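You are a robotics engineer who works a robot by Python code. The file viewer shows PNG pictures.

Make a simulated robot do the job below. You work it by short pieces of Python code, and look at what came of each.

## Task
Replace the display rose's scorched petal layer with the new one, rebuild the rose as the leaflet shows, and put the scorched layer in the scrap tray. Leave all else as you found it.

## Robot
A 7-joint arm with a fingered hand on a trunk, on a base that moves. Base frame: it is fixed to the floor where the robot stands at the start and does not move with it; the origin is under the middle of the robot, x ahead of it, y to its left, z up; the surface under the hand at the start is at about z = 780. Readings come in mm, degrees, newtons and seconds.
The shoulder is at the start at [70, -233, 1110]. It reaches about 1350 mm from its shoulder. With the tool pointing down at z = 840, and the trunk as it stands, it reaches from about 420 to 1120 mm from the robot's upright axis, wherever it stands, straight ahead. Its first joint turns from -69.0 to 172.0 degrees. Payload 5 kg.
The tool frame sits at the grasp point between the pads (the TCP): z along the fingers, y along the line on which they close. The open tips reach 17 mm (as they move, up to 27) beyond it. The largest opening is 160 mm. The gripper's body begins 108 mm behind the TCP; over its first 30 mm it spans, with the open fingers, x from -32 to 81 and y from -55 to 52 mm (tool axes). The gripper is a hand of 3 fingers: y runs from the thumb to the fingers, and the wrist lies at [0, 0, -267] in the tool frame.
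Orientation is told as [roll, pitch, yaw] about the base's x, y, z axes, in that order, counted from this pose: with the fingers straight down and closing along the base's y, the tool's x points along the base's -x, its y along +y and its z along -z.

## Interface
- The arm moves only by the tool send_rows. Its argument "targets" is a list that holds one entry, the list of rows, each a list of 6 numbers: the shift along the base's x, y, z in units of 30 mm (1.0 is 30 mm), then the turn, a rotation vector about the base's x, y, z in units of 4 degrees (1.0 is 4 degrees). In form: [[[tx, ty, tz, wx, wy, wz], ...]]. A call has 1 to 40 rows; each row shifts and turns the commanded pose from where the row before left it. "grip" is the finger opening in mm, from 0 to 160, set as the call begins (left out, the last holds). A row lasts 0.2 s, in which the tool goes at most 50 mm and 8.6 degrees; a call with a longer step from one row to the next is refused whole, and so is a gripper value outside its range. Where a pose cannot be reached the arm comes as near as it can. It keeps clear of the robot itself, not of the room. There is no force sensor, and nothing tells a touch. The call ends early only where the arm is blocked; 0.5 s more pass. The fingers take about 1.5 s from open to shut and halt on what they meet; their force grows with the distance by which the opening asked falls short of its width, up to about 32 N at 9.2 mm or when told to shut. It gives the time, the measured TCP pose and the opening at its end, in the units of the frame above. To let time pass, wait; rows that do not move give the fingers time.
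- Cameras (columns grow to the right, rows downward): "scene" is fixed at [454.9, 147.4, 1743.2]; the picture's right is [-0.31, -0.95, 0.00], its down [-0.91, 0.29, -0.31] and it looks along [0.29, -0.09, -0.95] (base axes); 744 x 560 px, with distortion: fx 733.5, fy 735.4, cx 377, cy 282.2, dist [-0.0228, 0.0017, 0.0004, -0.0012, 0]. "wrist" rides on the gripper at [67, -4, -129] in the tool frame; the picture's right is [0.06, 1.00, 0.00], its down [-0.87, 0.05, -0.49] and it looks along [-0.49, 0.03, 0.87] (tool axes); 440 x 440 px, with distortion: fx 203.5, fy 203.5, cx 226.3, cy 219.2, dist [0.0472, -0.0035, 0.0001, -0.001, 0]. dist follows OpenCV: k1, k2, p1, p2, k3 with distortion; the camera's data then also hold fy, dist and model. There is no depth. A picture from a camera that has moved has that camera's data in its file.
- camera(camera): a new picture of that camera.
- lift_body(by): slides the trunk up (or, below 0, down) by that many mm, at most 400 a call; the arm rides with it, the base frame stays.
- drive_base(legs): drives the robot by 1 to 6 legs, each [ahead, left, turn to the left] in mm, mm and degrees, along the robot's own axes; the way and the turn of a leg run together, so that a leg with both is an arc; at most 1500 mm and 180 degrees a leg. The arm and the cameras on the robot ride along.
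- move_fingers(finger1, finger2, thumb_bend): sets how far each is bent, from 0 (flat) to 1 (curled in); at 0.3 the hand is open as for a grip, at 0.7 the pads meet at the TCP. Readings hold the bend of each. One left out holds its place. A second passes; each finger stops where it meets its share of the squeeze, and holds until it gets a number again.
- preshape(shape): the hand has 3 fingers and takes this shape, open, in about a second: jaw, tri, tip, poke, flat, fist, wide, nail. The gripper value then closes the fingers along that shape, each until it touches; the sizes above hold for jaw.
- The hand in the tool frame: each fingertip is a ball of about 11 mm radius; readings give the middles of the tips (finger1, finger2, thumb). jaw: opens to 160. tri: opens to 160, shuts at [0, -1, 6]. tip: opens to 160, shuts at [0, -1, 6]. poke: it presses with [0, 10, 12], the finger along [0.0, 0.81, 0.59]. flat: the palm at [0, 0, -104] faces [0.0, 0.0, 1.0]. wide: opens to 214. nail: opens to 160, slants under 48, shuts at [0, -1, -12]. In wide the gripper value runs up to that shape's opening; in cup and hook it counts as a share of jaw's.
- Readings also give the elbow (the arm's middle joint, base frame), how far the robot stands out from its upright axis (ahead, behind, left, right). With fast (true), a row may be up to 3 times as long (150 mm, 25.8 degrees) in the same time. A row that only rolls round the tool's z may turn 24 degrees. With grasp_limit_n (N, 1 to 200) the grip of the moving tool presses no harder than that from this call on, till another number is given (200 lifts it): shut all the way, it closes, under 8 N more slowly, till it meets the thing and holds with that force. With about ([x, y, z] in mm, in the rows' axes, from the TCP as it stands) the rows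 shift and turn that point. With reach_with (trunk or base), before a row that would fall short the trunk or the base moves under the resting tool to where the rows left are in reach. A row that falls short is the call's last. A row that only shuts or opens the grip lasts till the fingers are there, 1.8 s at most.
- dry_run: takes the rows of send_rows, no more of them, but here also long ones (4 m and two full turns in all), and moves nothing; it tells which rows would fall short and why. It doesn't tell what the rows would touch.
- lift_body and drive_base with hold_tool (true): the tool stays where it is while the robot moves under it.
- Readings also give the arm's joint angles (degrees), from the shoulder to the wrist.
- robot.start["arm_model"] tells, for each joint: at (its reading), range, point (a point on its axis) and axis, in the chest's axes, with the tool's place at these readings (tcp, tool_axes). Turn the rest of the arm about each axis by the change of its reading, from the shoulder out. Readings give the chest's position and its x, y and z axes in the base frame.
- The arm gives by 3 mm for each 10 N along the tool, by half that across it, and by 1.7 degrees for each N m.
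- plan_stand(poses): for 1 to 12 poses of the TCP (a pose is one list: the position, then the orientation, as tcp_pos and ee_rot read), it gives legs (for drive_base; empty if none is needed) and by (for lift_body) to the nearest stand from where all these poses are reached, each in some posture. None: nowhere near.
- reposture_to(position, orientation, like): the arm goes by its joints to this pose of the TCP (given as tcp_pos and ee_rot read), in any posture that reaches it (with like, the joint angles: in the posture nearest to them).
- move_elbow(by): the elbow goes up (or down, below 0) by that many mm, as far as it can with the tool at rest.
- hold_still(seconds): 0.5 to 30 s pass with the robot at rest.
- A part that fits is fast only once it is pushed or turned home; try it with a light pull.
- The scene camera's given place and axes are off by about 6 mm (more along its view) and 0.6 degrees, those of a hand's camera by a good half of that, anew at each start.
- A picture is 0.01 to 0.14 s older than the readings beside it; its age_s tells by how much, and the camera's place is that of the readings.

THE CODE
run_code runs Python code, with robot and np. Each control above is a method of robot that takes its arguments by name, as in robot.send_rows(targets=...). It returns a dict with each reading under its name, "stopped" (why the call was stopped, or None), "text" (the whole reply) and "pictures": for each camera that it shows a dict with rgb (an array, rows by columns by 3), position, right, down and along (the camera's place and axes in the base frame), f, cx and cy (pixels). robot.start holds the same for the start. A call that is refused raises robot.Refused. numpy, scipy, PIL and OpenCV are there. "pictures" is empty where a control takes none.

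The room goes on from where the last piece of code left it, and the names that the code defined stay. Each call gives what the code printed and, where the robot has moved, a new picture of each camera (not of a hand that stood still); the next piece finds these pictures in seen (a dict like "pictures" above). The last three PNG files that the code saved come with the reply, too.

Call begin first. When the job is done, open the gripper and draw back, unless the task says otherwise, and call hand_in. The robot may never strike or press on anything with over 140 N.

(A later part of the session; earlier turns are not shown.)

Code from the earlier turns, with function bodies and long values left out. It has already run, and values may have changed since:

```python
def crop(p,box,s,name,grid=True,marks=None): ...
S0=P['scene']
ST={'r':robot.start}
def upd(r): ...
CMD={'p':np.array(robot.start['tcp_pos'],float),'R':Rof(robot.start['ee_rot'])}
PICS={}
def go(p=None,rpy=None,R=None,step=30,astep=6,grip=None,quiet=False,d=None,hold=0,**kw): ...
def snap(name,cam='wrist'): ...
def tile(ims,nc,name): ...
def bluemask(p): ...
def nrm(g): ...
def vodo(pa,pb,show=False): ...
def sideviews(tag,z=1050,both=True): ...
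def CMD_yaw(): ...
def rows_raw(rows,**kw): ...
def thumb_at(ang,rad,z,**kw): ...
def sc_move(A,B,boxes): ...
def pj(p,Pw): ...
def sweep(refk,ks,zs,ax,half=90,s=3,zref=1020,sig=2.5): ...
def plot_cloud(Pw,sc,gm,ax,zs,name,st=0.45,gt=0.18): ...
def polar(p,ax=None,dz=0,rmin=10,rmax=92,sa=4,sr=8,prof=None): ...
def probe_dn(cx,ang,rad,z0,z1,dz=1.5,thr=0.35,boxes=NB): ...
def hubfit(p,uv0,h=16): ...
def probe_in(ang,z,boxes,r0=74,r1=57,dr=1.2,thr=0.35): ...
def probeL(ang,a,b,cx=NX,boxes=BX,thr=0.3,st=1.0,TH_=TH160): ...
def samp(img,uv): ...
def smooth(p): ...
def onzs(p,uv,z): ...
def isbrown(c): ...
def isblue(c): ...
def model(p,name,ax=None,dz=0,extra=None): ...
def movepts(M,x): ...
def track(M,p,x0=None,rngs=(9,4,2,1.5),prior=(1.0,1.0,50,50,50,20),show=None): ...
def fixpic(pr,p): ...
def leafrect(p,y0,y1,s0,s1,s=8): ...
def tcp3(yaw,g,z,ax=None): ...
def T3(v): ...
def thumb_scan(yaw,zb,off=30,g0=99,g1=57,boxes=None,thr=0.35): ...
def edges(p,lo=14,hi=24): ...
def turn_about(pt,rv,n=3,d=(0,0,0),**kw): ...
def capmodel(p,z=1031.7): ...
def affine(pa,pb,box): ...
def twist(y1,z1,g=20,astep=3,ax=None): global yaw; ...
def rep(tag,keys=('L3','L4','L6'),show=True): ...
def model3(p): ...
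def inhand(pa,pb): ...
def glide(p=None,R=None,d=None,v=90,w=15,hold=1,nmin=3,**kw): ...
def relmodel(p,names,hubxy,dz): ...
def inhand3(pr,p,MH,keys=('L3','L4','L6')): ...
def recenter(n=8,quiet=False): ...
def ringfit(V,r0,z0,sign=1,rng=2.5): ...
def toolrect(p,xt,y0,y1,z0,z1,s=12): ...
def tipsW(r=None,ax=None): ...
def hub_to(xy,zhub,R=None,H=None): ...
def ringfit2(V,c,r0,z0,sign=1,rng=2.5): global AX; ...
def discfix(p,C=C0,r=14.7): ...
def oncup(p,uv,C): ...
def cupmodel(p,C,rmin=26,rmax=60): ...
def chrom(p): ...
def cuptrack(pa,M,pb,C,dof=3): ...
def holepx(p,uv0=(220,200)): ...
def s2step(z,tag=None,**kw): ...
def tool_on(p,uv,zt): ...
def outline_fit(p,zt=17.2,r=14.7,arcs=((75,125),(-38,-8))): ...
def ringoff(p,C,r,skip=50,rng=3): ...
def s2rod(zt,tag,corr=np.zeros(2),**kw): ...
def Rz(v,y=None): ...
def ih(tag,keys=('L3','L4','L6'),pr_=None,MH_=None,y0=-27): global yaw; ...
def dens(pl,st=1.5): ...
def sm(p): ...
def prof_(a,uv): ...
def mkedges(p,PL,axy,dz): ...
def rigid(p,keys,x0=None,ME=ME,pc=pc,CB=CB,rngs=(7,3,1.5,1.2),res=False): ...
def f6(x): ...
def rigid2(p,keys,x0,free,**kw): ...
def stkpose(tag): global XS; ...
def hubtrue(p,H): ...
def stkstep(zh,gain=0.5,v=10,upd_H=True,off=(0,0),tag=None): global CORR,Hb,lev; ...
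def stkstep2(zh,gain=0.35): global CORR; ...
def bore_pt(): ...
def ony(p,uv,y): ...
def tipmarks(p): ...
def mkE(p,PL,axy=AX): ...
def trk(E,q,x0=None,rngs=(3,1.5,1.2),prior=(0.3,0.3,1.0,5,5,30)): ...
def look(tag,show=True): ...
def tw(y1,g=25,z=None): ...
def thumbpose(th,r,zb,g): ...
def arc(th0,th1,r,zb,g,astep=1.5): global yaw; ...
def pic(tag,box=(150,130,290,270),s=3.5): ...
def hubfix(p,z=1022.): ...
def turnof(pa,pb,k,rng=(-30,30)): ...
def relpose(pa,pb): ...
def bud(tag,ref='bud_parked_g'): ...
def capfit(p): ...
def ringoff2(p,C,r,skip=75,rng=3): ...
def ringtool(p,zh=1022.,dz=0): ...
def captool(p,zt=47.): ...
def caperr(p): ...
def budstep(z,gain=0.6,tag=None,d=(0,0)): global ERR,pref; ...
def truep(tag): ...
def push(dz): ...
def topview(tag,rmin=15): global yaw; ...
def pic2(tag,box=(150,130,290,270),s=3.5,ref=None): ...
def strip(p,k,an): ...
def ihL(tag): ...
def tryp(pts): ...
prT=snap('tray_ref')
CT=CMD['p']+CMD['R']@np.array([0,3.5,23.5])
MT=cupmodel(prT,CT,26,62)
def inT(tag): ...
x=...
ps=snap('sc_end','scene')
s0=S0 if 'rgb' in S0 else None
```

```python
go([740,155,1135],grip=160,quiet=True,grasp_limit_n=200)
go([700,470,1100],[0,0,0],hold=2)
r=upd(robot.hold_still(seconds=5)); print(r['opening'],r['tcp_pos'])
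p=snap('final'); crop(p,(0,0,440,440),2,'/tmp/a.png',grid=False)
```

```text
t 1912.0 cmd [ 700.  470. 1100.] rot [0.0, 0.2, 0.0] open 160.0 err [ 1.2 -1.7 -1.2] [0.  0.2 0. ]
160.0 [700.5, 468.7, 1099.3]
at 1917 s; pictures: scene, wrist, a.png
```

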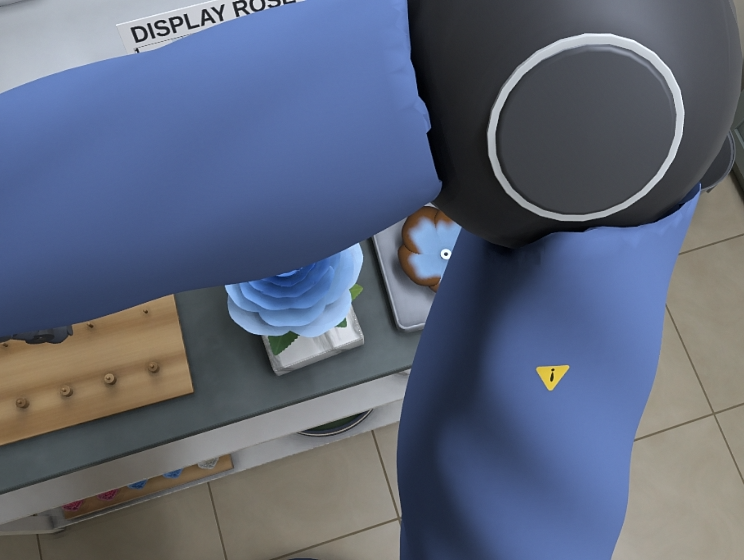

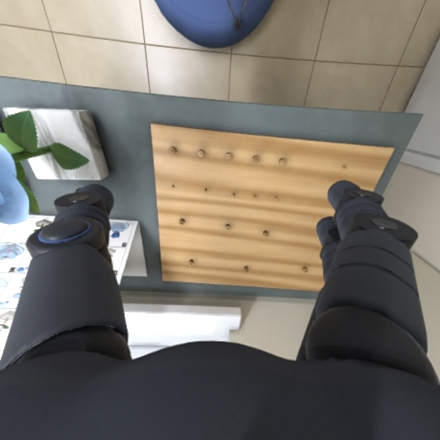

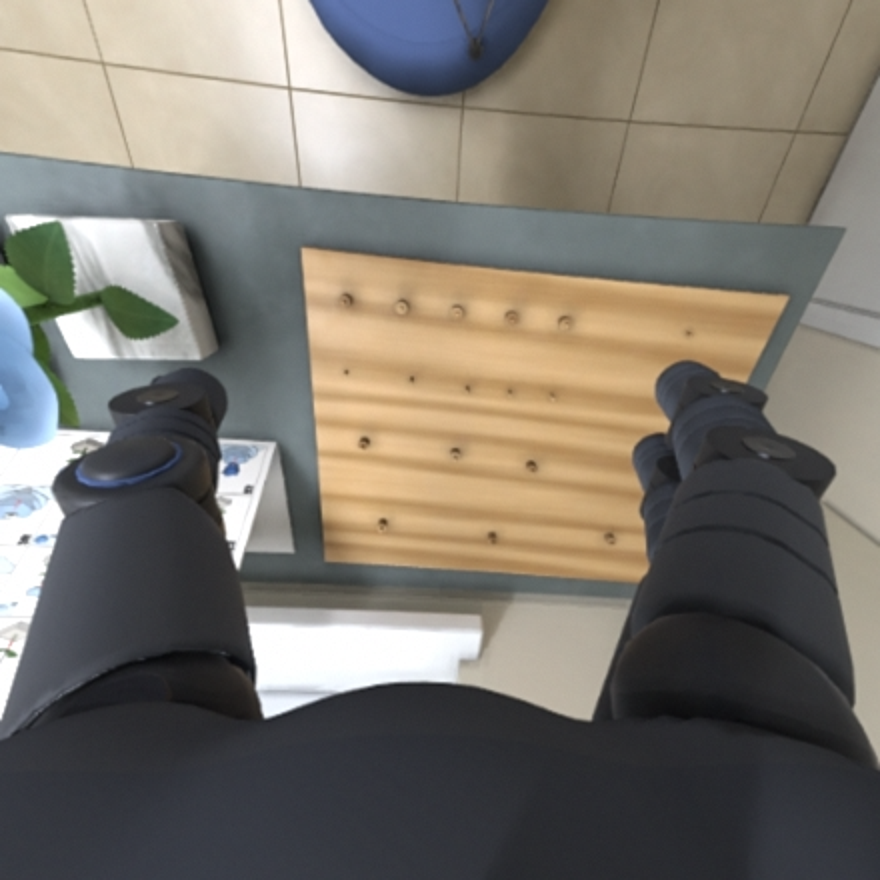

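Request:
hand_in()

```text
Handed in.
```

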